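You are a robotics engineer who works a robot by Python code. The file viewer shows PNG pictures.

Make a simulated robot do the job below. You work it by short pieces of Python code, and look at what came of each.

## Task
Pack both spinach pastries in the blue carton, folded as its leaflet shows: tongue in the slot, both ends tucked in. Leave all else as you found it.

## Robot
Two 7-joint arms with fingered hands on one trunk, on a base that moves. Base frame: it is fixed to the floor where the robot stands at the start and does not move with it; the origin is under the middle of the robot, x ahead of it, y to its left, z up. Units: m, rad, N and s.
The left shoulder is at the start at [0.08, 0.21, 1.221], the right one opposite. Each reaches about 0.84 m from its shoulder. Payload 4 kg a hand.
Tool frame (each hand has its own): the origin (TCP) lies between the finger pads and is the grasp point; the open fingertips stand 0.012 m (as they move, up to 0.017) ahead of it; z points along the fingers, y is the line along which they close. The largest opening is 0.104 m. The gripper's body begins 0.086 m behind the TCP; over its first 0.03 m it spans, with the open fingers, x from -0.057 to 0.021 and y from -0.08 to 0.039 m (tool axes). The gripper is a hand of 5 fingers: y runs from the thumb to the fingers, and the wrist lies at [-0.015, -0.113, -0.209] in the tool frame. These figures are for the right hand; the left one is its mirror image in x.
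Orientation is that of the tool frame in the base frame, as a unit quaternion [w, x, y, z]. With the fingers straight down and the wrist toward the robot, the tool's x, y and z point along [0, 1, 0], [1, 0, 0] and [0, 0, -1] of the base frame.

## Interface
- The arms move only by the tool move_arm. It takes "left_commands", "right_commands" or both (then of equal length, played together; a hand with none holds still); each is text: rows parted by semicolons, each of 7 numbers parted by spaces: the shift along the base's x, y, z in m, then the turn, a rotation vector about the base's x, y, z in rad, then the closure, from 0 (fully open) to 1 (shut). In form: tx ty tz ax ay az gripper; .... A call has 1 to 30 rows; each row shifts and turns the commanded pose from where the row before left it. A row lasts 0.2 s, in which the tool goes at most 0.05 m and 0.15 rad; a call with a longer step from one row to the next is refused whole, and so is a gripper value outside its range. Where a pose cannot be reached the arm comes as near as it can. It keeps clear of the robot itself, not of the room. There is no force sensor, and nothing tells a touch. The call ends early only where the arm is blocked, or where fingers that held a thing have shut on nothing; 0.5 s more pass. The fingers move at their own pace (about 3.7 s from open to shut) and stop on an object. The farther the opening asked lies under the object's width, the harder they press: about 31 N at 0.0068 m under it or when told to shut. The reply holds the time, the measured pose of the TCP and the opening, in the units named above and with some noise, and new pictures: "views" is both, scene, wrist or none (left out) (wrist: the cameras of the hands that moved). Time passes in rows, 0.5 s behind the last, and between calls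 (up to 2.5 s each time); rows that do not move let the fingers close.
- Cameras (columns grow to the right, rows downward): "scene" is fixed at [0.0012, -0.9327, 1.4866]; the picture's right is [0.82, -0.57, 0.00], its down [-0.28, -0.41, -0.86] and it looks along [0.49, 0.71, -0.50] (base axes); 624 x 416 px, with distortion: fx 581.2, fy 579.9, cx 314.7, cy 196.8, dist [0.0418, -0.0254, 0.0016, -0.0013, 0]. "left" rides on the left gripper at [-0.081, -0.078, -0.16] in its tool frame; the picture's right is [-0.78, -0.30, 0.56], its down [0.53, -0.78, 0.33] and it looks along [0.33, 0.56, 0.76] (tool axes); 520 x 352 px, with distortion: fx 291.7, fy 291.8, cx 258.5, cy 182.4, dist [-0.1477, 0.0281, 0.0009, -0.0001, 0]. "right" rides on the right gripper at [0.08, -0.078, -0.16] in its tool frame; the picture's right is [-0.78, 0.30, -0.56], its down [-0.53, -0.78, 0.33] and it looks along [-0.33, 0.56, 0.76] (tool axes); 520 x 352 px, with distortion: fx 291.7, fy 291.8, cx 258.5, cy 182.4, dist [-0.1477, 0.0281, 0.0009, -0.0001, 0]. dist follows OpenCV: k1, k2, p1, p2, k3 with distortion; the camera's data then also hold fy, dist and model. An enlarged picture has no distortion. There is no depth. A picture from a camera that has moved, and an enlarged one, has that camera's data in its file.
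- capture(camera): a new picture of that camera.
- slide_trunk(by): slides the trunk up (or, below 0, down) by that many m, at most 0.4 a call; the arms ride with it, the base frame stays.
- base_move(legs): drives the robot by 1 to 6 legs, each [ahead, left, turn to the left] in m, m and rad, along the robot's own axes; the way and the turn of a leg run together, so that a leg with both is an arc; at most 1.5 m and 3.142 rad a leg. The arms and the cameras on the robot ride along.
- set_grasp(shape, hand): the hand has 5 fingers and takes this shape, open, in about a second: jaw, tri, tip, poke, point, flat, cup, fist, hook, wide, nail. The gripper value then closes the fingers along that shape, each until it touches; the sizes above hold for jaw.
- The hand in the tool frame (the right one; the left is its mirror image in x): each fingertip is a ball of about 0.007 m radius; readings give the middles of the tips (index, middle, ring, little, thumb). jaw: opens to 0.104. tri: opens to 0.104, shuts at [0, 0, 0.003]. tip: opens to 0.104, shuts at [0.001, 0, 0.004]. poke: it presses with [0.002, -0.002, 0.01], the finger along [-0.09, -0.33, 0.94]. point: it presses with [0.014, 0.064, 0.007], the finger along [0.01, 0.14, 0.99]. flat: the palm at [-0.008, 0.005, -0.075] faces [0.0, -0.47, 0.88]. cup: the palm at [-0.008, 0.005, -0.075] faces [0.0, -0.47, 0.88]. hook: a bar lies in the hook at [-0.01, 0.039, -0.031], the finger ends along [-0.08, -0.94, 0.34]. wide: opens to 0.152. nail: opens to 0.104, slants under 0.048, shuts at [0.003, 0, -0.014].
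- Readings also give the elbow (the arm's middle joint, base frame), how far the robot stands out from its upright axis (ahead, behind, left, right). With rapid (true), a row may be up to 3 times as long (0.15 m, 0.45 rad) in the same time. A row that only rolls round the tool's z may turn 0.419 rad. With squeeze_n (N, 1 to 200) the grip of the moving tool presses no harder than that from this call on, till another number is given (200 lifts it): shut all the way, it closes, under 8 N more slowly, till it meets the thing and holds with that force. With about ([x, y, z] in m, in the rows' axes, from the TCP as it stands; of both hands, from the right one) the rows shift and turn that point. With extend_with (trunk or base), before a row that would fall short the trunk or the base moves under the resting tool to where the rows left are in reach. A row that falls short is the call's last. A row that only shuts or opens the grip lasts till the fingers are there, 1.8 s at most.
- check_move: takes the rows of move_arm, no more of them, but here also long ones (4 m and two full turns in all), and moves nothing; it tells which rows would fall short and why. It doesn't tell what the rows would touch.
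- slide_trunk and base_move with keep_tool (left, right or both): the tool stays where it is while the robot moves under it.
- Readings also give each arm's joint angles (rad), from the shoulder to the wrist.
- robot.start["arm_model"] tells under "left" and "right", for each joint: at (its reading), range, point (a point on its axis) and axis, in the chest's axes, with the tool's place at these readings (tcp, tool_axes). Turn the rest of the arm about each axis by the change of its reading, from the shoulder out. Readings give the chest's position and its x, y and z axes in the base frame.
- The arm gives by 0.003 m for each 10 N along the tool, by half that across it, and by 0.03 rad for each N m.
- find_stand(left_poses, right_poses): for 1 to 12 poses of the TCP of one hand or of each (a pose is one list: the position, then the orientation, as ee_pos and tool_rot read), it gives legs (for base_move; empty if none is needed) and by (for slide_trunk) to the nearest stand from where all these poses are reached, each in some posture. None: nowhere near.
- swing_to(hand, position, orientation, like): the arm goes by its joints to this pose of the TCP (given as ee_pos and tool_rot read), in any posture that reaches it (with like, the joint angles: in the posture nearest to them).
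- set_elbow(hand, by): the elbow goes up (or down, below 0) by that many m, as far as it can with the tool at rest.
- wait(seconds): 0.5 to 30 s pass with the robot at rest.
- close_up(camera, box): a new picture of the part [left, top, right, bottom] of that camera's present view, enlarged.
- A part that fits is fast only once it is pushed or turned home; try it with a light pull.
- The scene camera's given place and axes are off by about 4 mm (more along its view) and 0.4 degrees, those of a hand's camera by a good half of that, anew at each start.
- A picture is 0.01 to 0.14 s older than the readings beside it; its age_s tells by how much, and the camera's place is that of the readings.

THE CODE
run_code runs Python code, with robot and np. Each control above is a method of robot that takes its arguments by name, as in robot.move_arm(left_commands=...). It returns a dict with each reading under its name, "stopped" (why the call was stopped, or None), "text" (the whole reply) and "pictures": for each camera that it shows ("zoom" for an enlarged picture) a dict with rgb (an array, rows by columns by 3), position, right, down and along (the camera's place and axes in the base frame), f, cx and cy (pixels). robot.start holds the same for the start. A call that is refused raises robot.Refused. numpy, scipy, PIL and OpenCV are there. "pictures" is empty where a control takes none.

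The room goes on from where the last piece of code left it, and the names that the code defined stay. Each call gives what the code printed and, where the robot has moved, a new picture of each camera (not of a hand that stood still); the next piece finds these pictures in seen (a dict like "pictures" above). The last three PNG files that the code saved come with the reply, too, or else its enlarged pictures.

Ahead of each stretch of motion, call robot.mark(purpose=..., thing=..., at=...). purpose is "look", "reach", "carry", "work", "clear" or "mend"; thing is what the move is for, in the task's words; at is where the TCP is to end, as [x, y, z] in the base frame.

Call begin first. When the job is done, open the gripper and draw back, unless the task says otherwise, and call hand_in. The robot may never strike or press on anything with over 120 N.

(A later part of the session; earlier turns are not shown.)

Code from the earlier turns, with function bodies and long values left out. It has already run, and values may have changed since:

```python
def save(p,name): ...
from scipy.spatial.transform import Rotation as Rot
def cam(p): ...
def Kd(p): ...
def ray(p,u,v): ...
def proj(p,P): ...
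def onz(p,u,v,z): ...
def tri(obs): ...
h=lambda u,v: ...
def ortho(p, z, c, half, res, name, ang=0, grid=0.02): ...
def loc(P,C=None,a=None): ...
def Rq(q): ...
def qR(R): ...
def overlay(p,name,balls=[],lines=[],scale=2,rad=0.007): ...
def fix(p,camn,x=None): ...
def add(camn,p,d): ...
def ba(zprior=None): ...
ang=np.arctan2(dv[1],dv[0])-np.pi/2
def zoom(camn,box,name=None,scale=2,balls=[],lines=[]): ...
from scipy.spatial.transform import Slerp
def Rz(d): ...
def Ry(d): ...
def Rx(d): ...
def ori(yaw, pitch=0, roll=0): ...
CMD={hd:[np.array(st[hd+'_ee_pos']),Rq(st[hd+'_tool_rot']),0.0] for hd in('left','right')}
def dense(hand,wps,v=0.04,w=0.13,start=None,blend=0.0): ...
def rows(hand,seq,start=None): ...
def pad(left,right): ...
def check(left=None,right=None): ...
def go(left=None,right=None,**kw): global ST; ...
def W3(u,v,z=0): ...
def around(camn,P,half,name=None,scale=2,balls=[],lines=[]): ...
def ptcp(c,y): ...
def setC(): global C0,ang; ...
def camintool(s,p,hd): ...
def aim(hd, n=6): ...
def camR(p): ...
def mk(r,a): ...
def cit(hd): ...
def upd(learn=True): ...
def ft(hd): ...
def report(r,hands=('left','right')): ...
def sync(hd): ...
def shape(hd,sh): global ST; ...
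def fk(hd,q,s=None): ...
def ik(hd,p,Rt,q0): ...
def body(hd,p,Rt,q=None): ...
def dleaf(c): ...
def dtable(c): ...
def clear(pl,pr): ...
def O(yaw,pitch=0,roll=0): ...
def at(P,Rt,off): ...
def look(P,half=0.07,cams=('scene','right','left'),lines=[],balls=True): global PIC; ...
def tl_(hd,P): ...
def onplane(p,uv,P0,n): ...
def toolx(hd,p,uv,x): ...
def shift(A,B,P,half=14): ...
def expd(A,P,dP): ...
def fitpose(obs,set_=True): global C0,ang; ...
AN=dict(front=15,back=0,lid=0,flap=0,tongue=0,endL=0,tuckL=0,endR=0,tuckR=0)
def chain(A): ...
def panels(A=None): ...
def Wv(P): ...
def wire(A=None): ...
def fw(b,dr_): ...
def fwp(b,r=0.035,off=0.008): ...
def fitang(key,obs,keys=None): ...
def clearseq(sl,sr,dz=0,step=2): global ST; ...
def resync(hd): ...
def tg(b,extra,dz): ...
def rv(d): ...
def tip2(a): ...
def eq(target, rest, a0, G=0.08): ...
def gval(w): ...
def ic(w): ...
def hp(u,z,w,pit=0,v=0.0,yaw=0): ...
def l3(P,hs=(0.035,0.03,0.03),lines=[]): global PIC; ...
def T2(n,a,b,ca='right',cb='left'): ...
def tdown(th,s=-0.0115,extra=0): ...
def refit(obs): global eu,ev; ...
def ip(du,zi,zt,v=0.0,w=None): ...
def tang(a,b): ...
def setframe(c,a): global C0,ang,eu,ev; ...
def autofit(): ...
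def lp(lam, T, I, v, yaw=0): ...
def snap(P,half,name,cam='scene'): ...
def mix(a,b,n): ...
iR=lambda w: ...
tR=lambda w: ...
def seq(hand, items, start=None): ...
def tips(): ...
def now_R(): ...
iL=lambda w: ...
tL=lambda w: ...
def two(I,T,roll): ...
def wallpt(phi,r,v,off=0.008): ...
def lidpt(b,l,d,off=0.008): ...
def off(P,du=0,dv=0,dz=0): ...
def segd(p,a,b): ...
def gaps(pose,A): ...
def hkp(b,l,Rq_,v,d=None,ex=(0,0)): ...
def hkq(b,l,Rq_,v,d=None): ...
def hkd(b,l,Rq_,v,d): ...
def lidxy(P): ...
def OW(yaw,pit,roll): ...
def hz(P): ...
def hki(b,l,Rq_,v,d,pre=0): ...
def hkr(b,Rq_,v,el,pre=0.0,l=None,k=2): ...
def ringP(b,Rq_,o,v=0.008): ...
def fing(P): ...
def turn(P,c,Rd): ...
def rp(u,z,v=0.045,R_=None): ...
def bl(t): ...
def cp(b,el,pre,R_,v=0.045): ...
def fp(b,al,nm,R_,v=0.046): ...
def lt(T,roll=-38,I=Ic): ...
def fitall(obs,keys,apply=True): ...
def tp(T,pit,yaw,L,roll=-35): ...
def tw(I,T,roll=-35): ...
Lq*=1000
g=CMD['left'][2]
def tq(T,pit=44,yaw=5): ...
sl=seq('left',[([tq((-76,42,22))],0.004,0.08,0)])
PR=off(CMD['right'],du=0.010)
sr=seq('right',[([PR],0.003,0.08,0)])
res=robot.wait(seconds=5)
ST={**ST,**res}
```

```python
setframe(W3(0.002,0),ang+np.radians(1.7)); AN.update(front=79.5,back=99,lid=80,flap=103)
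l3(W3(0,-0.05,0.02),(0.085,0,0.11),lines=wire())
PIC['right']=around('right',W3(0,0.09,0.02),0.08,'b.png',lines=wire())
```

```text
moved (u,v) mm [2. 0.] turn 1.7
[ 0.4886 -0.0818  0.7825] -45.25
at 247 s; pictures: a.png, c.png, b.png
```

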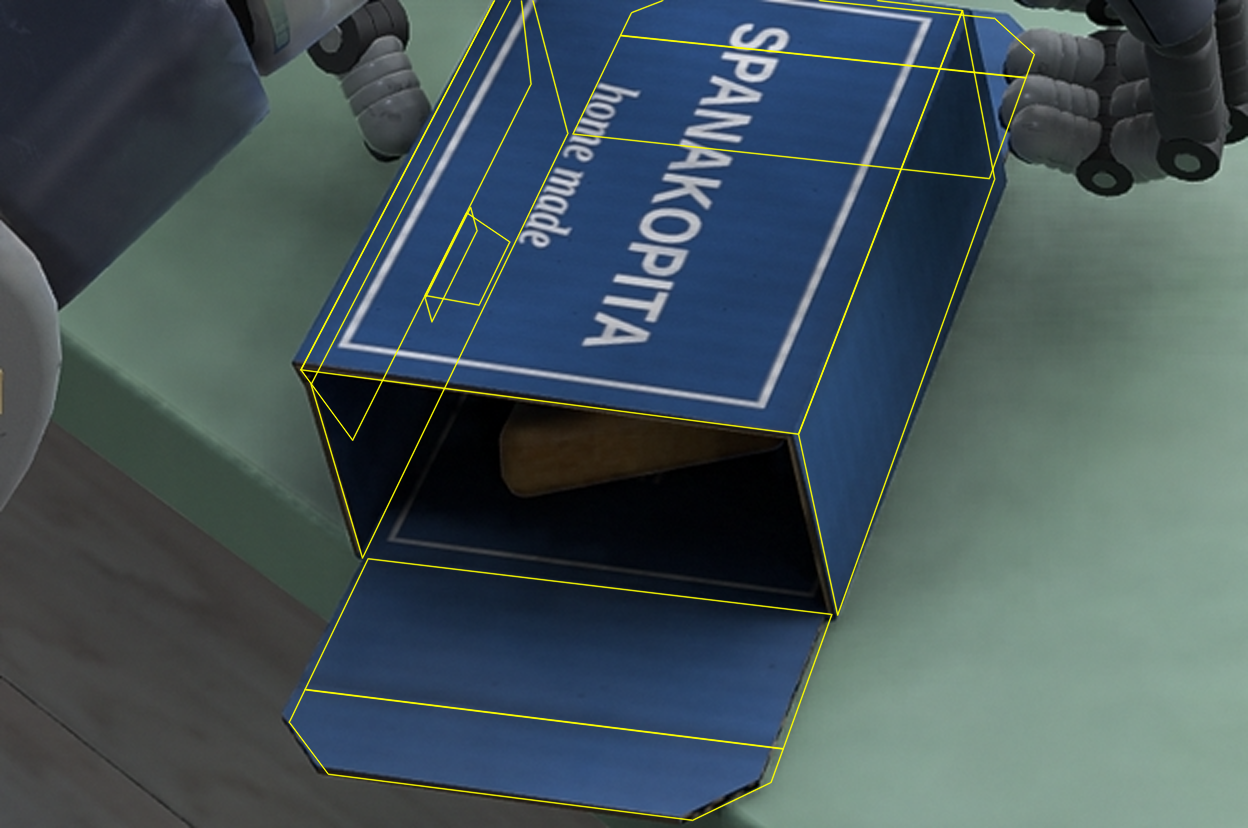

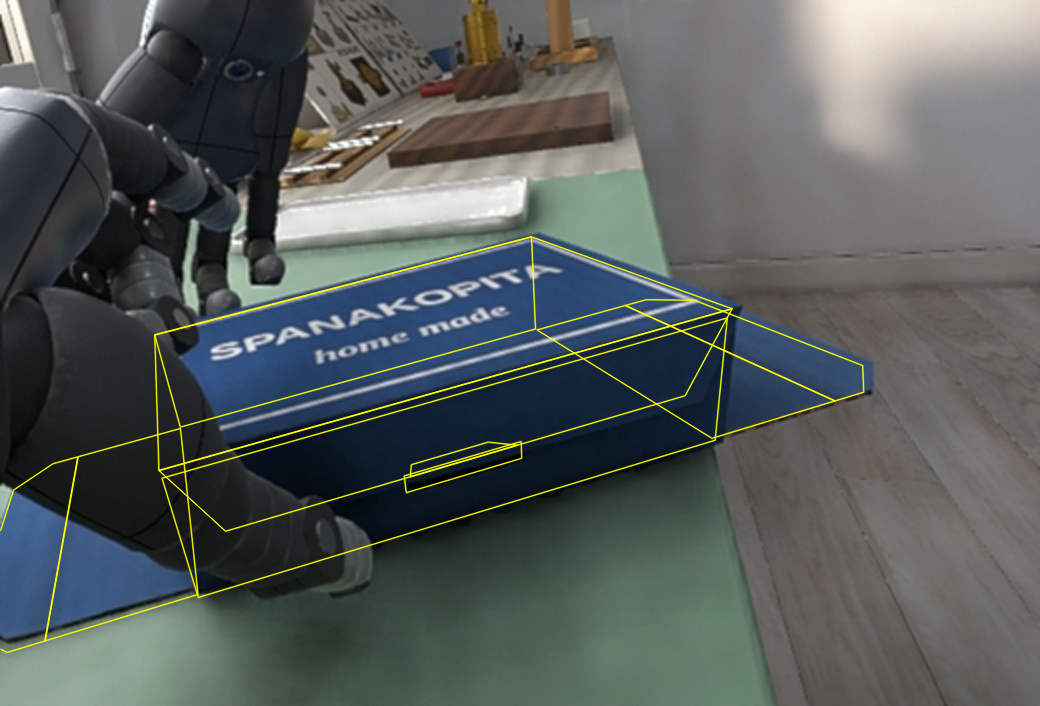

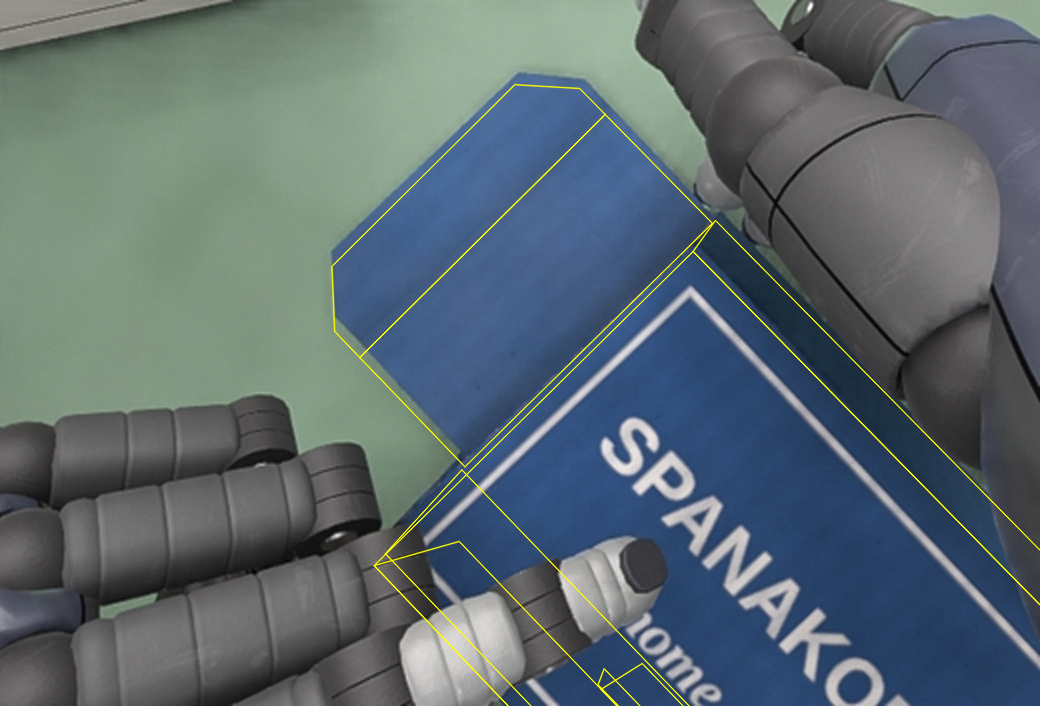

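```python
fitall([('scene',(360,556),'front',3),('scene',(310,383),'front',2),('scene',(298,364),'lid',2),('scene',(834,611),'back',3),('scene',(792,433),'back',2),('scene',(1005,180),'back',0),('scene',(322,772),'tuckR',2),('scene',(685,819),'tuckR',3),('scene',(284,718),'tuckR',1),('scene',(762,781),'tuckR',4),
 ('right',(519,73),'tuckL',3),('right',(586,81),'tuckL',4),('right',(332,253),'tuckL',2),('left',(873,392),'tuckR',1)],['front','back','lid'])
print((chain(AN)*1000).round(1),(panels()['front'][1]*1000).round(1))
for p,uv in[('scene',(65,318)),('scene',(335,528)),('scene',(745,812)),('left',(718,450)),('left',(775,700))]:
    X=onplane(PIC[p],uv,W3(0,0,-0.002),np.array([0,0,1.])); print(X,(loc(X)*1000).round(1))
def ab(s,A,B,roll,L=68,uA=36):
    d=np.array(A,float)-np.array(B,float); du=np.sqrt(L*L-d@d)
    I=np.array([uA,s*(79.7+A[0]),A[1]])*1e-3; T=np.array([uA-du,s*(79.7+B[0]),B[1]])*1e-3
    return two(I,T,-s*roll)
keyR=[ab(-1,(34,30),(78,10),35),ab(-1,(34,6),(72,-7),35),ab(-1,(34,6),(52,21),10),ab(-1,(62,25),(52,-5),40),ab(-1,(40,18),(48,-2),45),ab(-1,(8.7,42.7),(25,29),45),ab(-1,(5,58),(-5,32),45)]
clearseq([CMD['left']]*7,keyR,step=1); check(None,keyR)
def pl(P): return list(P[0])+list(P[1].as_quat()[[3,0,1,2]])
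hold=tw((30,40,52),(-45,40,52),-25)
print(robot.find_stand(left_poses=[pl(hold)],right_poses=[pl(k) for k in keyR]))
```

```text
[[0.1, -0.6], [-0.0, -0.8], [-0.1, 0.0], [-0.2, 0.8], [0.1, 0.1], [-0.8, 0.0], [-0.3, -0.6], [-0.4, -0.1], [-0.2, -0.3], [0.0, 0.1], [0.7, 1.2], [0.1, 0.3], [1.0, 0.9], [-2.6, 1.0]]
{'front': 79.7, 'back': 99.4, 'lid': 79.5}
moved (u,v) mm [0.5 0.6] turn -0.91
[ 0.4893 -0.0817  0.7825] -46.17
[[ 49.7  -1. ]
 [ 42.4  43.1]
 [-59.8  45.1]
 [-54.4  19.6]
 [-43.9  15.9]] [-57.4  79.7  41.6]
[0.3844 0.0097 0.7805] [-138.6  -12.4   -2. ]
[ 0.3977 -0.0895  0.7805] [-57.9 -71.5  -2. ]
[ 0.4206 -0.2131  0.7805] [  47.2 -140.6   -2. ]
[ 0.396  -0.0989  0.7805] [-52.2 -79.2  -2. ]
[ 0.3824 -0.0155  0.7805] [-121.8  -31.2   -2. ]
 0 | [-0.   0.   0.   1.3  1.6 -1.2 -1.3] e0.000 leaf 0.130 tab 0.042 | [ 0.3 -0.6  0.3  1.9  1.3 -1.  -0.9] e0.000 leaf 0.369 tab 0.064 | btw 0.263 8 8
 1 | [-0.   0.   0.   1.3  1.6 -1.2 -1.3] e0.000 leaf 0.130 tab 0.042 | [ 0.3 -0.6  0.2  1.9  1.2 -0.8 -0.7] e0.000 leaf 0.360 tab 0.049 | btw 0.261 8 8
 2 | [-0.   0.   0.   1.3  1.6 -1.2 -1.3] e0.000 leaf 0.130 tab 0.042 | [ 0.4 -0.4 -0.4  2.1 -0.2 -1.3  0.6] e0.000 leaf 0.319 tab 0.075 | btw 0.148 8 0
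 3 | [-0.   0.   0.   1.3  1.6 -1.2 -1.3] e0.000 leaf 0.130 tab 0.042 | [ 0.7 -1.  -0.3  1.8 -0.1  0.4  0.5] e0.000 leaf 0.374 tab 0.096 | btw 0.166 0 0
 4 | [-0.   0.   0.   1.3  1.6 -1.2 -1.3] e0.000 leaf 0.130 tab 0.042 | [ 0.1 -0.8 -0.   1.8  0.   0.2  0.7] e0.000 leaf 0.374 tab 0.074 | btw 0.224 0 0
 5 | [-0.   0.   0.   1.3  1.6 -1.2 -1.3] e0.000 leaf 0.130 tab 0.042 | [-0.2 -0.8  0.1  2.   0.1 -0.1  0.8] e0.000 leaf 0.352 tab 0.068 | btw 0.227 0 0
 6 | [-0.   0.   0.   1.3  1.6 -1.2 -1.3] e0.000 leaf 0.130 tab 0.042 | [ 0.7 -1.  -0.5  1.8  0.   0.3  0.3] e0.000 leaf 0.333 tab 0.083 | btw 0.139 0 0
7 rows: every row is in reach
right fingertips at the last pose, as now bent (base frame): [[0.442, -0.164, 0.858], [0.44, -0.177, 0.844], [0.425, -0.185, 0.834], [0.401, -0.193, 0.828], [0.448, -0.154, 0.909]]
{'stopped': None, 'text': 'legs: []\nby: 0.0', 'legs': [], 'by': 0.0, 'pictures': {}}
at 247 s; pictures: scene
```

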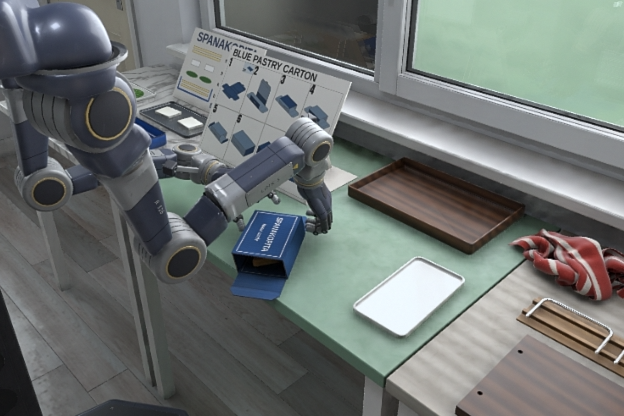

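```python
LE=74; UA=38
def eR(A,B,roll): return ab(-1,A,B,roll,LE,UA)
pre=eR((45,80),(78,62),32); pre=(pre[0],pre[1],0.0)
P=CMD['right']; Rm=Slerp([0,1],Rot.concatenate([P[1],pre[1]]))
wr=[(off(P,du=0.012,dv=-0.015,dz=0.035)[0],Rm(0.12),0.0),(W3(0.025,-0.05,0.105),Rm(0.55),0.0),pre]
sr=dense('right',wr,v=0.025,w=0.12,blend=1.5)
hov=tw((27,25,62),(-49,25,64.5),-30); 
wl=[(off(CMD['left'],du=-0.003,dv=0,dz=0.025)[0],Slerp([0,1],Rot.concatenate([CMD['left'][1],hov[1]]))(0.35),CMD['left'][2]),hov]
sl=[tuple(CMD['left'])]*2+dense('left',wl,v=0.02,w=0.1,blend=0.7)
clearseq(sl,sr,step=1); check(sl,sr)
for x in sl: w=0.1035*(1-x[2]); print([(loc(x[0]+x[1].apply(f))*1000).round(0) for f in(iL(w),tL(w))])
for x in sr: print(fing(x)[:,2].min(),fing(x)[:,0].min())
```

```text
0 | [-0.   0.   0.   1.3  1.6 -1.2 -1.3] e0.000 leaf 0.130 tab 0.042 | [-0.3  0.4  0.3  1.6  0.2 -1.7  0.7] e0.000 leaf 0.180 tab 0.100 | btw 0.122 8 11
 1 | [-0.   0.   0.   1.3  1.6 -1.2 -1.3] e0.000 leaf 0.130 tab 0.042 | [-0.3  0.3  0.3  1.7  0.2 -1.7  0.7] e0.000 leaf 0.203 tab 0.113 | btw 0.131 8 11
 2 | [-0.   0.   0.   1.4  1.5 -1.2 -1.2] e0.000 leaf 0.133 tab 0.068 | [-0.3  0.2  0.3  1.8  0.2 -1.6  0.7] e0.000 leaf 0.227 tab 0.124 | btw 0.134 8 11
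 3 | [-0.   0.   0.   1.5  1.3 -1.2 -1. ] e0.000 leaf 0.137 tab 0.092 | [-0.3  0.1  0.3  2.   0.2 -1.6  0.6] e0.000 leaf 0.253 tab 0.130 | btw 0.142 8 11
 4 | [-0.   0.1  0.   1.6  1.2 -1.2 -0.9] e0.000 leaf 0.139 tab 0.110 | [-0.3 -0.   0.3  2.1  0.2 -1.5  0.6] e0.000 leaf 0.279 tab 0.134 | btw 0.154 8 11
 5 | [-0.1  0.1 -0.   1.6  1.1 -1.3 -0.8] e0.000 leaf 0.137 tab 0.118 | [-0.3 -0.2  0.3  2.2  0.3 -1.3  0.6] e0.000 leaf 0.304 tab 0.134 | btw 0.167 8 11
 6 | [-0.1  0.1 -0.   1.6  1.  -1.3 -0.6] e0.000 leaf 0.134 tab 0.115 | [-0.3 -0.4  0.3  2.2  0.3 -1.1  0.5] e0.000 leaf 0.328 tab 0.131 | btw 0.163 0 0
 7 | [-0.1  0.2 -0.1  1.6  0.9 -1.3 -0.5] e0.000 leaf 0.130 tab 0.113 | [-0.3 -0.6  0.3  2.2  0.4 -0.9  0.5] e0.000 leaf 0.349 tab 0.125 | btw 0.163 0 0
 8 | [-0.1  0.3 -0.1  1.5  0.9 -1.3 -0.4] e0.000 leaf 0.126 tab 0.110 | [-0.3 -0.8  0.3  2.2  0.4 -0.6  0.4] e0.000 leaf 0.371 tab 0.123 | btw 0.175 0 0
 9 | [-0.2  0.3 -0.1  1.5  0.8 -1.4 -0.3] e0.000 leaf 0.124 tab 0.106 | [-0.4 -0.9  0.3  2.2  0.5 -0.3  0.4] e0.000 leaf 0.392 tab 0.125 | btw 0.198 0 0
10 | [-0.2  0.4 -0.1  1.4  0.7 -1.4 -0.3] e0.000 leaf 0.122 tab 0.102 | [-0.4 -0.9  0.3  2.2  0.5 -0.3  0.4] e0.000 leaf 0.392 tab 0.125 | btw 0.194 0 0
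11 rows: every row is in reach
left fingertips at the last pose, as now bent (base frame): [[0.537, -0.094, 0.843], [0.524, -0.032, 0.885], [0.534, -0.018, 0.884], [0.543, -0.008, 0.885], [0.465, -0.019, 0.848]]
right fingertips at the last pose, as now bent (base frame): [[0.416, -0.196, 0.882], [0.419, -0.21, 0.869], [0.409, -0.226, 0.863], [0.392, -0.246, 0.863], [0.427, -0.177, 0.929]]
[array([-4., 48., 93.]), array([-78.,  43.,  22.])]
[array([-4., 48., 93.]), array([-78.,  43.,  22.])]
[array([-2., 48., 98.]), array([-82.,  43.,  33.])]
[array([ -1.,  47., 102.]), array([-86.,  43.,  45.])]
[array([  1.,  46., 104.]), array([-89.,  43.,  55.])]
[array([ 5., 44., 99.]), array([-85.,  41.,  60.])]
[array([11., 40., 91.]), array([-79.,  38.,  61.])]
[array([15., 36., 83.]), array([-72.,  35.,  63.])]
[array([20., 32., 76.]), array([-65.,  32.,  64.])]
[array([23., 29., 69.]), array([-57.,  29.,  65.])]
[array([27., 25., 62.]), array([-49.,  25.,  65.])]
61.9 67.0
74.7 68.3
84.8 67.6
91.0 64.3
95.7 60.4
97.4 55.8
96.0 50.5
91.5 44.5
86.5 35.3
81.4 25.3
at 247 s; pictures: scene
```

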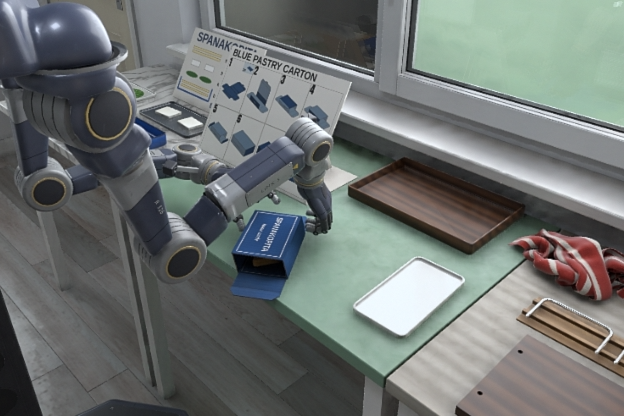

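```python
robot.mark(purpose='reach',thing='right end of the blue carton',at=[float(x) for x in pre[0]])
r=go(left=sl,right=sr)
shape('right','tip'); tips(); print(ST['right_fingertips'])
l3(W3(0,-0.09,0.02),(0.1,0.09,0.1),lines=wire())
```

```text
left pos [ 0.5003 -0.0549  0.849 ] err mm [-1.1  0.3 -0.2] rot [0.013 0.011 0.002] w 0.0648 q [-0.18  0.38 -0.15  1.44  0.72 -1.43 -0.24]
right pos [ 0.3929 -0.1886  0.8555] err mm [ 2.5 -3.  -1.3] rot [0.001 0.002 0.001] w 0.0398 q [-0.33 -0.91  0.3   2.19  0.55 -0.29  0.3 ]
right tip [[-0.0003, 0.0563, 0.0025], [-0.009, -0.0023, -0.0435], [-0.0248, -0.0055, -0.0506], [-0.0384, -0.009, -0.0583], [0.0058, -0.0543, 0.0029]] 0.0922
R [array([  59.1, -117.2,   84.1]), array([ -39.2, -162.2,   60.3])] L [array([25.9, 24.2, 61.3]), array([-50.7,  24.5,  65.4])]
[[-0.0003, 0.0563, 0.0025], [-0.009, -0.0023, -0.0435], [-0.0248, -0.0055, -0.0506], [-0.0384, -0.009, -0.0583], [0.0058, -0.0543, 0.0029]]
at 254 s; pictures: scene, right, left, a.png, b.png, c.png
```

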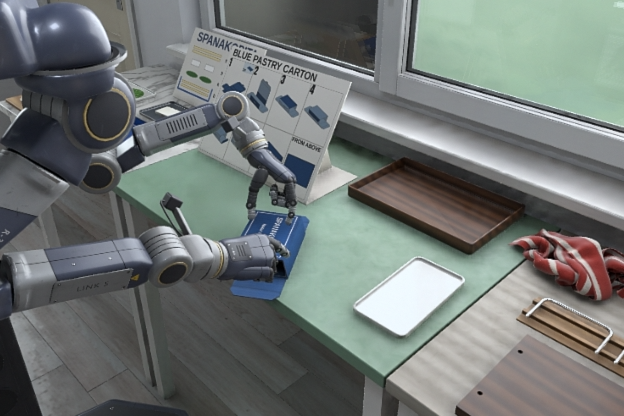

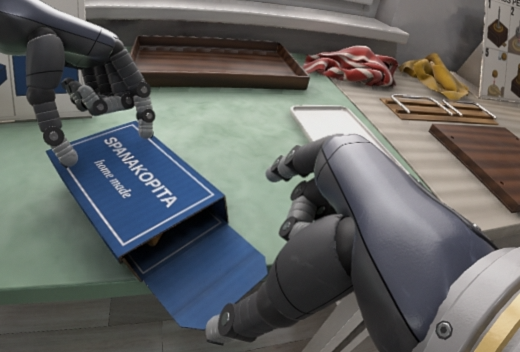

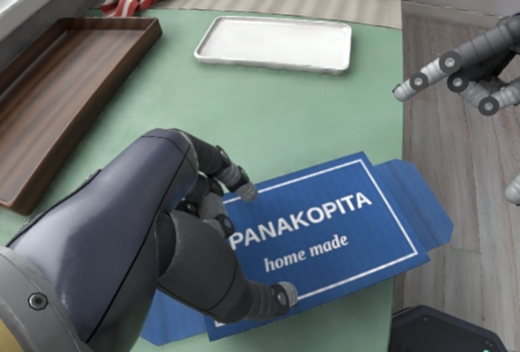

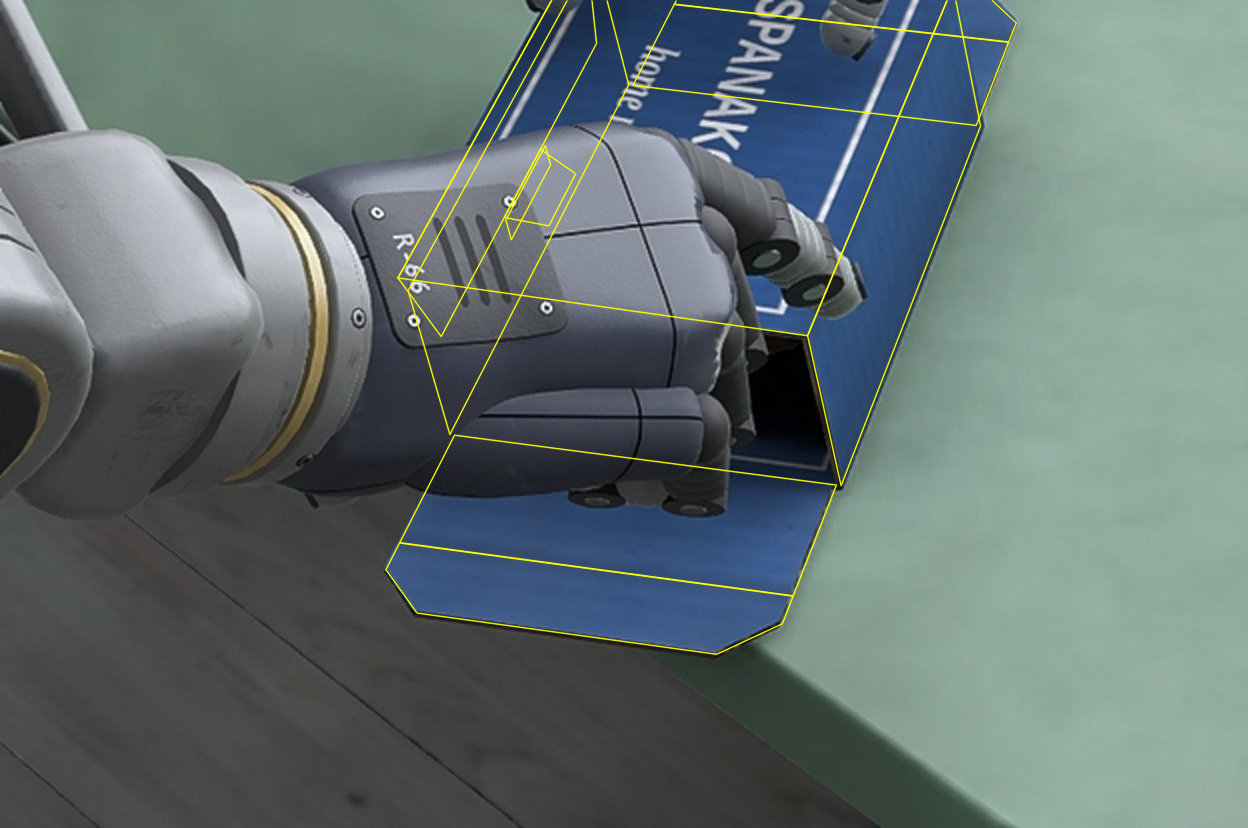

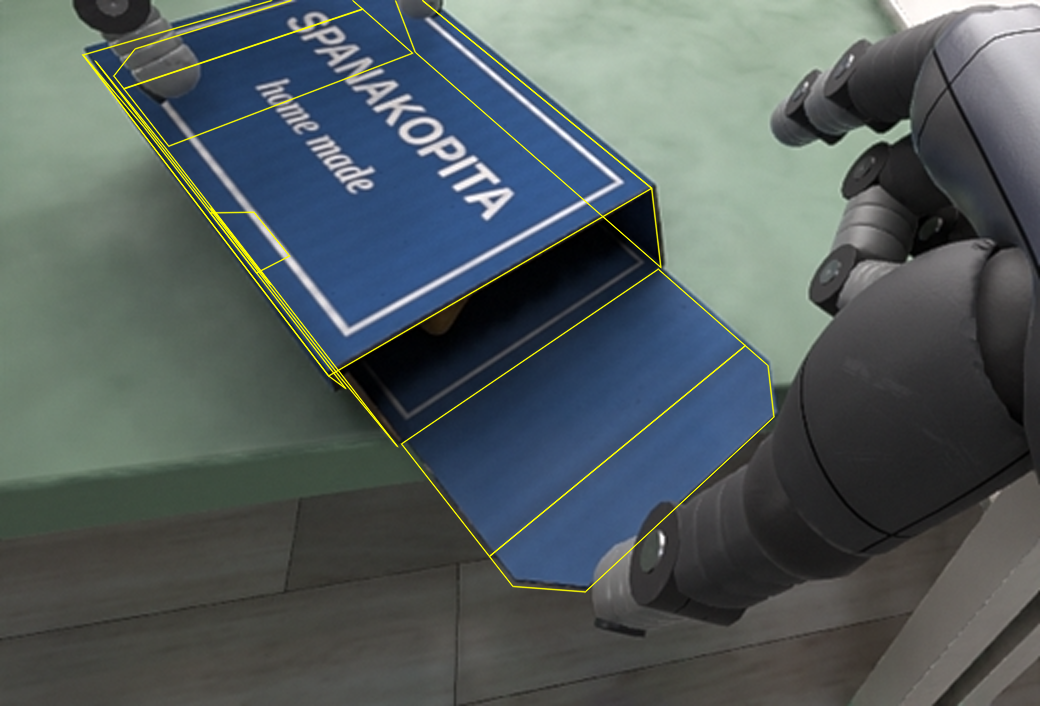

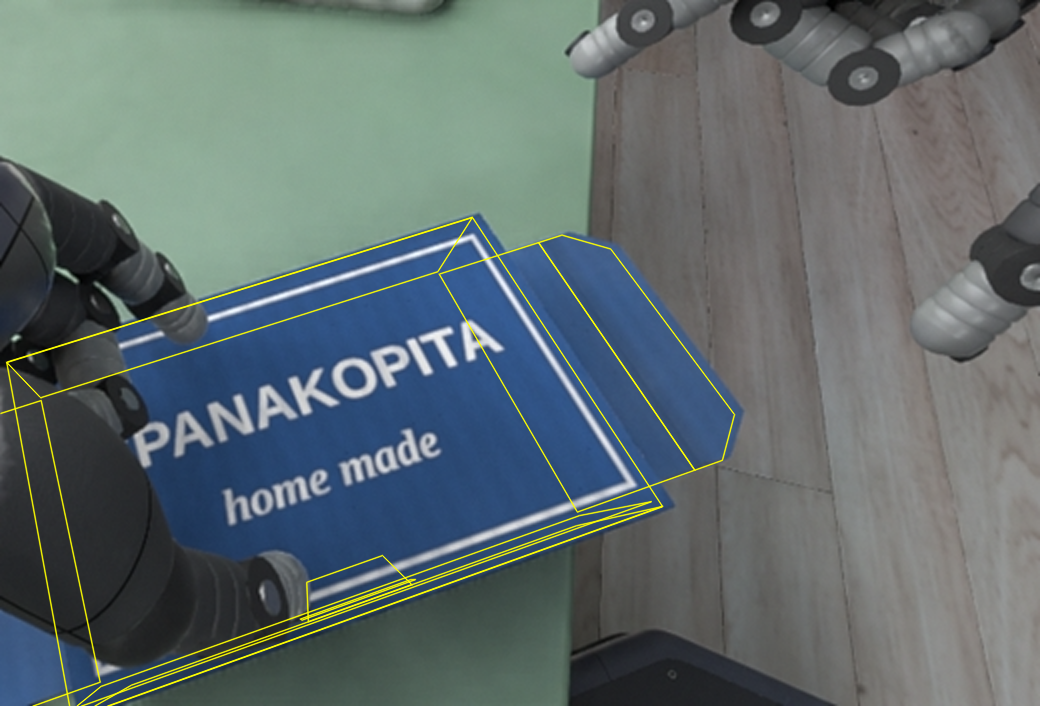

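```python
g=CMD['left'][2]
def hl(du,z,v=25): x=tw((27+du,v,z),(-49+du,v,z+2.7),-30); return (x[0],x[1],g)
sl=seq('left',[([hl(0,52)],0.005,0.05,0),([hl(1,50),hl(5.5,47)],0.0015,0.05,0)])
a1=eR((38,30),(81,12),35); a2=eR((35,13),(79,-6),35)
sr=seq('right',[([a1],0.012,0.08,0),([a2],0.006,0.05,0)])
clearseq(sl,sr,step=4); check(sl,sr)
robot.mark(purpose='reach',thing='right tuck of the blue carton',at=[float(x) for x in a2[0]])
r=go(left=sl,right=sr); tips(); print(ST['right_fingertips'])
AN.update(front=90,back=90,lid=90,flap=90,tongue=70)
l3(W3(0,-0.09,0.02),(0.1,0.08,0.1),lines=wire())
```

```text
0 | [-0.2  0.4 -0.1  1.4  0.7 -1.4 -0.3] e0.000 leaf 0.120 tab 0.097 | [-0.4 -0.9  0.3  2.2  0.6 -0.3  0.3] e0.000 leaf 0.390 tab 0.118 | btw 0.197 0 0
 4 | [-0.2  0.4 -0.1  1.4  0.7 -1.4 -0.3] e0.000 leaf 0.115 tab 0.089 | [-0.7 -0.9  0.4  2.   0.7 -0.1  0.3] e0.000 leaf 0.380 tab 0.090 | btw 0.210 0 0
 8 | [-0.2  0.4 -0.1  1.4  0.7 -1.4 -0.3] e0.000 leaf 0.114 tab 0.087 | [-0.9 -1.   0.5  1.9  0.7  0.   0.4] e0.000 leaf 0.371 tab 0.064 | btw 0.215 8 8
10 | [-0.2  0.4 -0.1  1.4  0.7 -1.4 -0.3] e0.000 leaf 0.114 tab 0.087 | [-0.9 -1.   0.4  1.9  0.7  0.1  0.4] e0.000 leaf 0.366 tab 0.053 | btw 0.215 8 8
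11 rows: every row is in reach
left fingertips at the last pose, as now bent (base frame): [[0.531, -0.088, 0.828], [0.527, -0.037, 0.87], [0.539, -0.022, 0.87], [0.547, -0.012, 0.87], [0.478, -0.033, 0.833]]
right fingertips at the last pose, as now bent (base frame): [[0.454, -0.193, 0.802], [0.38, -0.218, 0.821], [0.375, -0.236, 0.817], [0.372, -0.249, 0.816], [0.34, -0.177, 0.773]]
left pos [ 0.5049 -0.0604  0.8395] err mm [-0.2 -1.2  5.2] rot [-0.005 -0.005  0.002] w 0.0658 q [-0.19  0.38 -0.14  1.4   0.74 -1.38 -0.28]
right pos [ 0.3972 -0.1862  0.7901] err mm [ 0.8 -0.5  1. ] rot [0.001 0.    0.003] w 0.0588 q [-0.95 -0.97  0.44  1.87  0.78  0.08  0.35]
R [array([  39.9, -113.7,   14.3]), array([ -17.3, -160. ,   -4.6])] L [array([35.1, 23.3, 53. ]), array([-43.7,  23.9,  55.3])]
[[-0.0001, 0.0382, 0.004], [-0.0088, -0.0023, -0.0471], [-0.0252, -0.0074, -0.0558], [-0.0356, -0.0084, -0.0612], [-0.0006, -0.0377, 0.0029]]
at 260 s; pictures: scene, right, left, a.png, b.png, c.png
```

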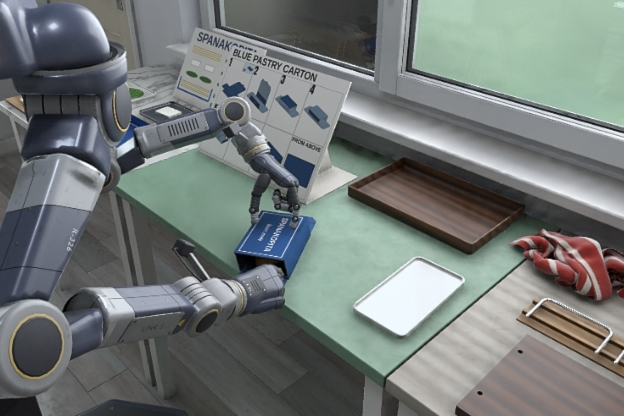

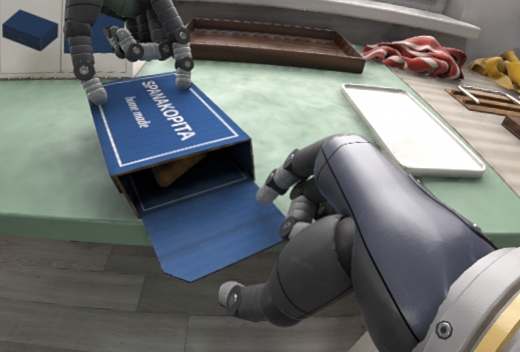

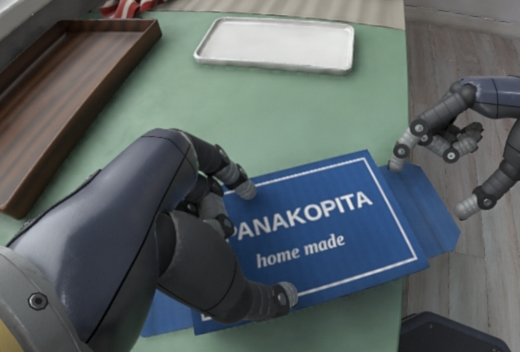

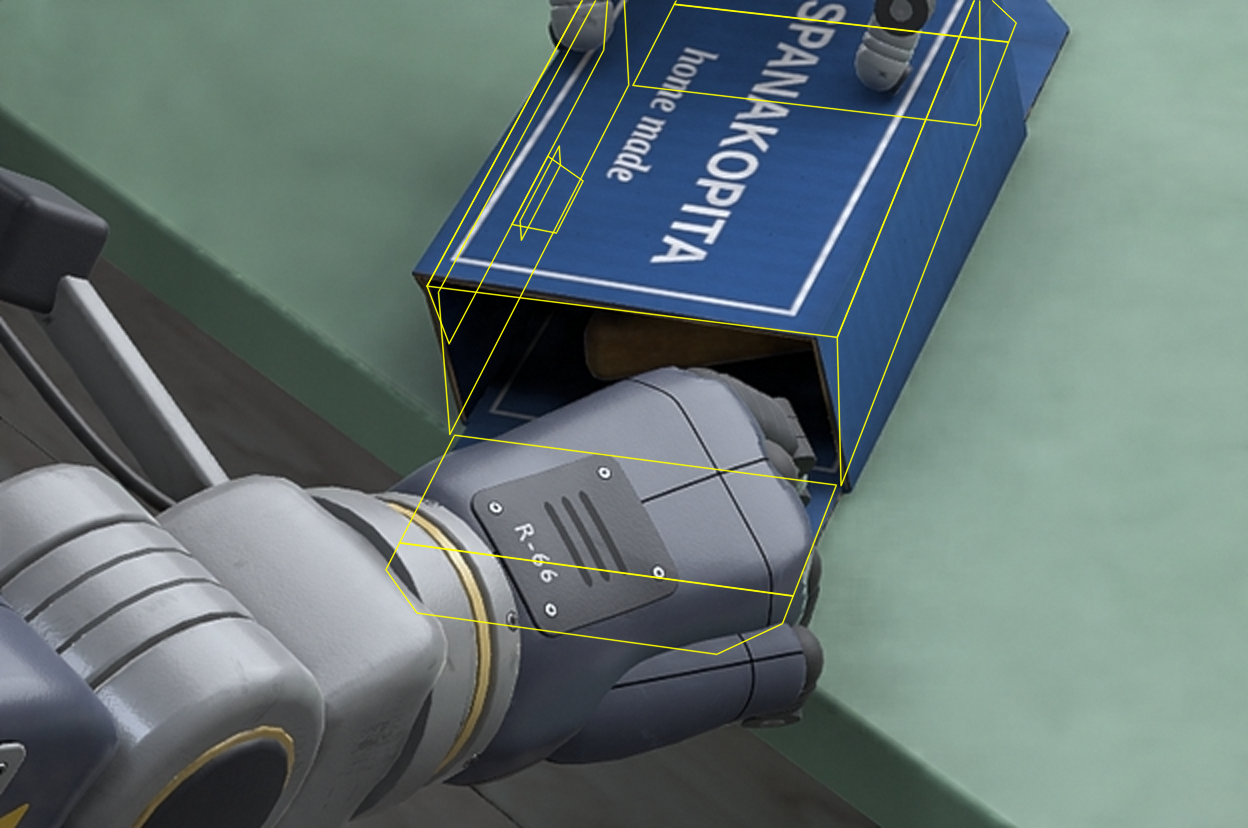

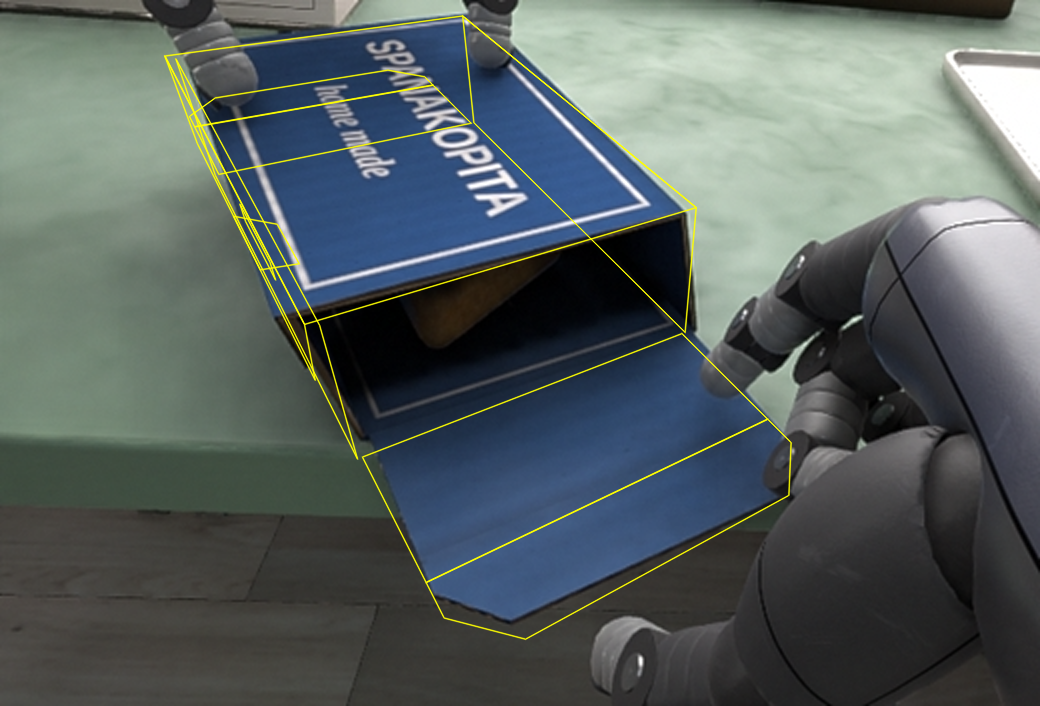

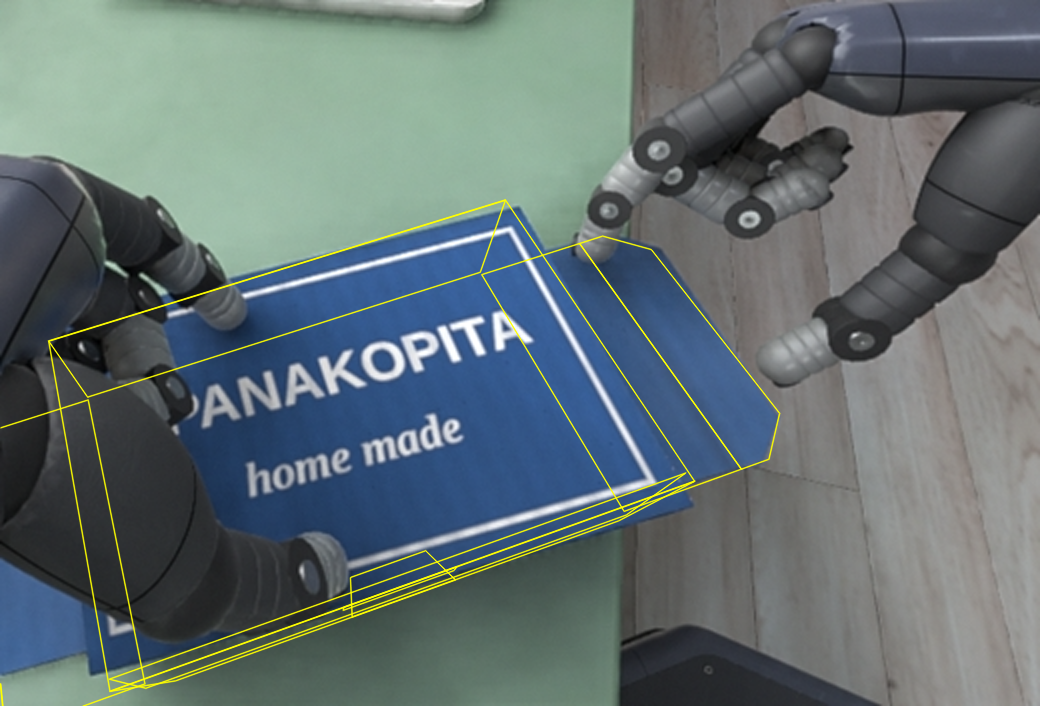

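```python
AN.update(front=80,back=99,lid=80,flap=102,tongue=60)
fitall([('scene',(466,418),'front',3),('scene',(428,290),'front',2),('scene',(417,274),'lid',2),('scene',(847,489),'back',3),('scene',(814,338),'back',2),('scene',(1026,130),'back',0),
 ('right',(511,620),'tuckR',2),('right',(434,595),'tuckR',1),('right',(695,328),'back',3),('right',(683,213),'back',2),('right',(277,318),'lid',2),('right',(365,437),'front',3)],['front','back','lid'])
print((chain(AN)*1000).round(1),(panels()['front'][1]*1000).round(1)); tips()
b=around('right',W3(0,-0.07,0.02),0.055,'b.png'); 
im=np.clip((b['rgb']/255.)**0.5*255,0,255).astype('uint8'); from PIL import Image; Image.fromarray(im).resize((1040,704),Image.LANCZOS).save('b.png')
```

```text
[[0.7, 1.1], [0.0, -2.9], [0.0, -0.2], [1.3, -0.1], [0.9, -0.2], [-0.2, 0.7], [0.2, 0.7], [0.1, 0.7], [-0.3, 0.6], [-0.3, 0.2], [-0.3, 0.3], [-0.5, 0.7]]
{'front': 79.7, 'back': 100.0, 'lid': 80.3}
moved (u,v) mm [8.  2.2] turn -3.47
[ 0.4965 -0.0859  0.7825] -49.63
[[ 49.7  -1. ]
 [ 41.9  43. ]
 [-60.3  42.5]
 [-54.7  17.1]
 [-44.1  13.7]] [-57.4  79.7  41.6]
R [array([  38.8, -113.8,   14.3]), array([ -15.4, -163.4,   -4.6])] L [array([25.7, 22.6, 53. ]), array([-52.9,  18.5,  55.3])]
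at 260 s; pictures: b.png
```

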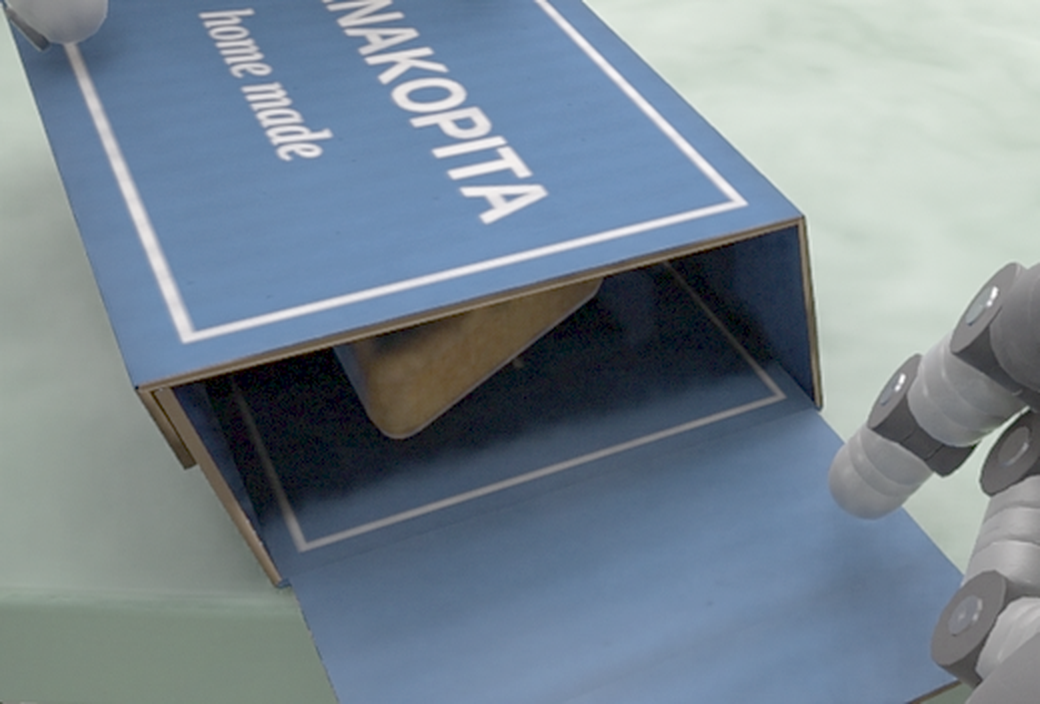

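```python
def tipB(al,el,pre,e=0,rb=8.5):
    a_,l_,e_=np.radians([al,el,e]); H=np.array([42.5*np.cos(e_),-1+42.5*np.sin(e_)])
    return H+23.8*np.array([np.cos(a_),np.sin(a_)])+np.array([np.sin(a_),-np.cos(a_)])+(rb-pre)*np.array([np.cos(l_),np.sin(l_)])
UA=37
w0=[eR((34,7),(77,-9),35),eR((33.5,5),tipB(3,-38,1.5),35)]
w1=[eR((33.5,4.5),tipB(a_,el,pre),ro) for a_,el,pre,ro in[(15,-35,2,32),(30,-31,2.5,28),(42,-28,3,24),(55,-25,3,20)]]
sr=seq('right',[(w0,0.003,0.05,0),(w1,0.004,0.055,0)])
clearseq(None,sr,step=3); check(None,sr)
robot.mark(purpose='work',thing='right tuck of the blue carton',at=[float(x) for x in w1[-1][0]])
r=go(right=sr,squeeze_n=6); tips(); print(ST['right_fingertips'])
AN.update(tuckR=50)
l3(W3(0,-0.11,0.015),(0.09,0.06,0.06),lines=wire())
```

```text
0 | [-0.2  0.4 -0.1  1.4  0.7 -1.4 -0.3] e0.000 leaf 0.114 tab 0.087 | [-0.9 -0.9  0.4  1.9  0.8  0.   0.3] e0.000 leaf 0.364 tab 0.053 | btw 0.214 8 8
 3 | [-0.2  0.4 -0.1  1.4  0.7 -1.4 -0.3] e0.000 leaf 0.114 tab 0.087 | [-0.6 -0.8  0.4  1.9  0.7 -0.2  0.3] e0.000 leaf 0.360 tab 0.053 | btw 0.199 0 0
 6 | [-0.2  0.4 -0.1  1.4  0.7 -1.4 -0.3] e0.000 leaf 0.114 tab 0.087 | [-0.4 -0.7  0.3  2.   0.5 -0.5  0.5] e0.000 leaf 0.353 tab 0.056 | btw 0.171 0 0
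 9 | [-0.2  0.4 -0.1  1.4  0.7 -1.4 -0.3] e0.000 leaf 0.114 tab 0.087 | [-0.3 -0.6  0.3  2.1  0.2 -0.8  0.6] e0.000 leaf 0.344 tab 0.062 | btw 0.137 0 0
12 | [-0.2  0.4 -0.1  1.4  0.7 -1.4 -0.3] e0.000 leaf 0.114 tab 0.087 | [-0.3 -0.5  0.2  2.1  0.  -1.   0.8] e0.000 leaf 0.334 tab 0.068 | btw 0.103 0 0
13 rows: every row is in reach
right fingertips at the last pose, as now bent (base frame): [[0.436, -0.189, 0.787], [0.394, -0.197, 0.837], [0.382, -0.211, 0.84], [0.376, -0.222, 0.843], [0.368, -0.155, 0.799]]
right pos [ 0.4024 -0.173   0.8003] err mm [ 0.9 -0.5  4.1] rot [ 0.004 -0.01   0.   ] w 0.0622 q [-0.13 -0.51  0.1   2.13  0.05 -1.02  0.66]
R [array([  37.3, -112.3,    9.1]), array([ -30.9, -142.3,   20.5])] L [array([25.1, 24.4, 52.7]), array([-52.7,  19.5,  55.6])]
[[0.0007, 0.0364, 0.0041], [-0.0088, -0.0023, -0.0471], [-0.0252, -0.0074, -0.0558], [-0.0356, -0.0084, -0.0612], [0.0, -0.039, 0.0032]]
at 263 s; pictures: scene, right, a.png, b.png, c.png
```

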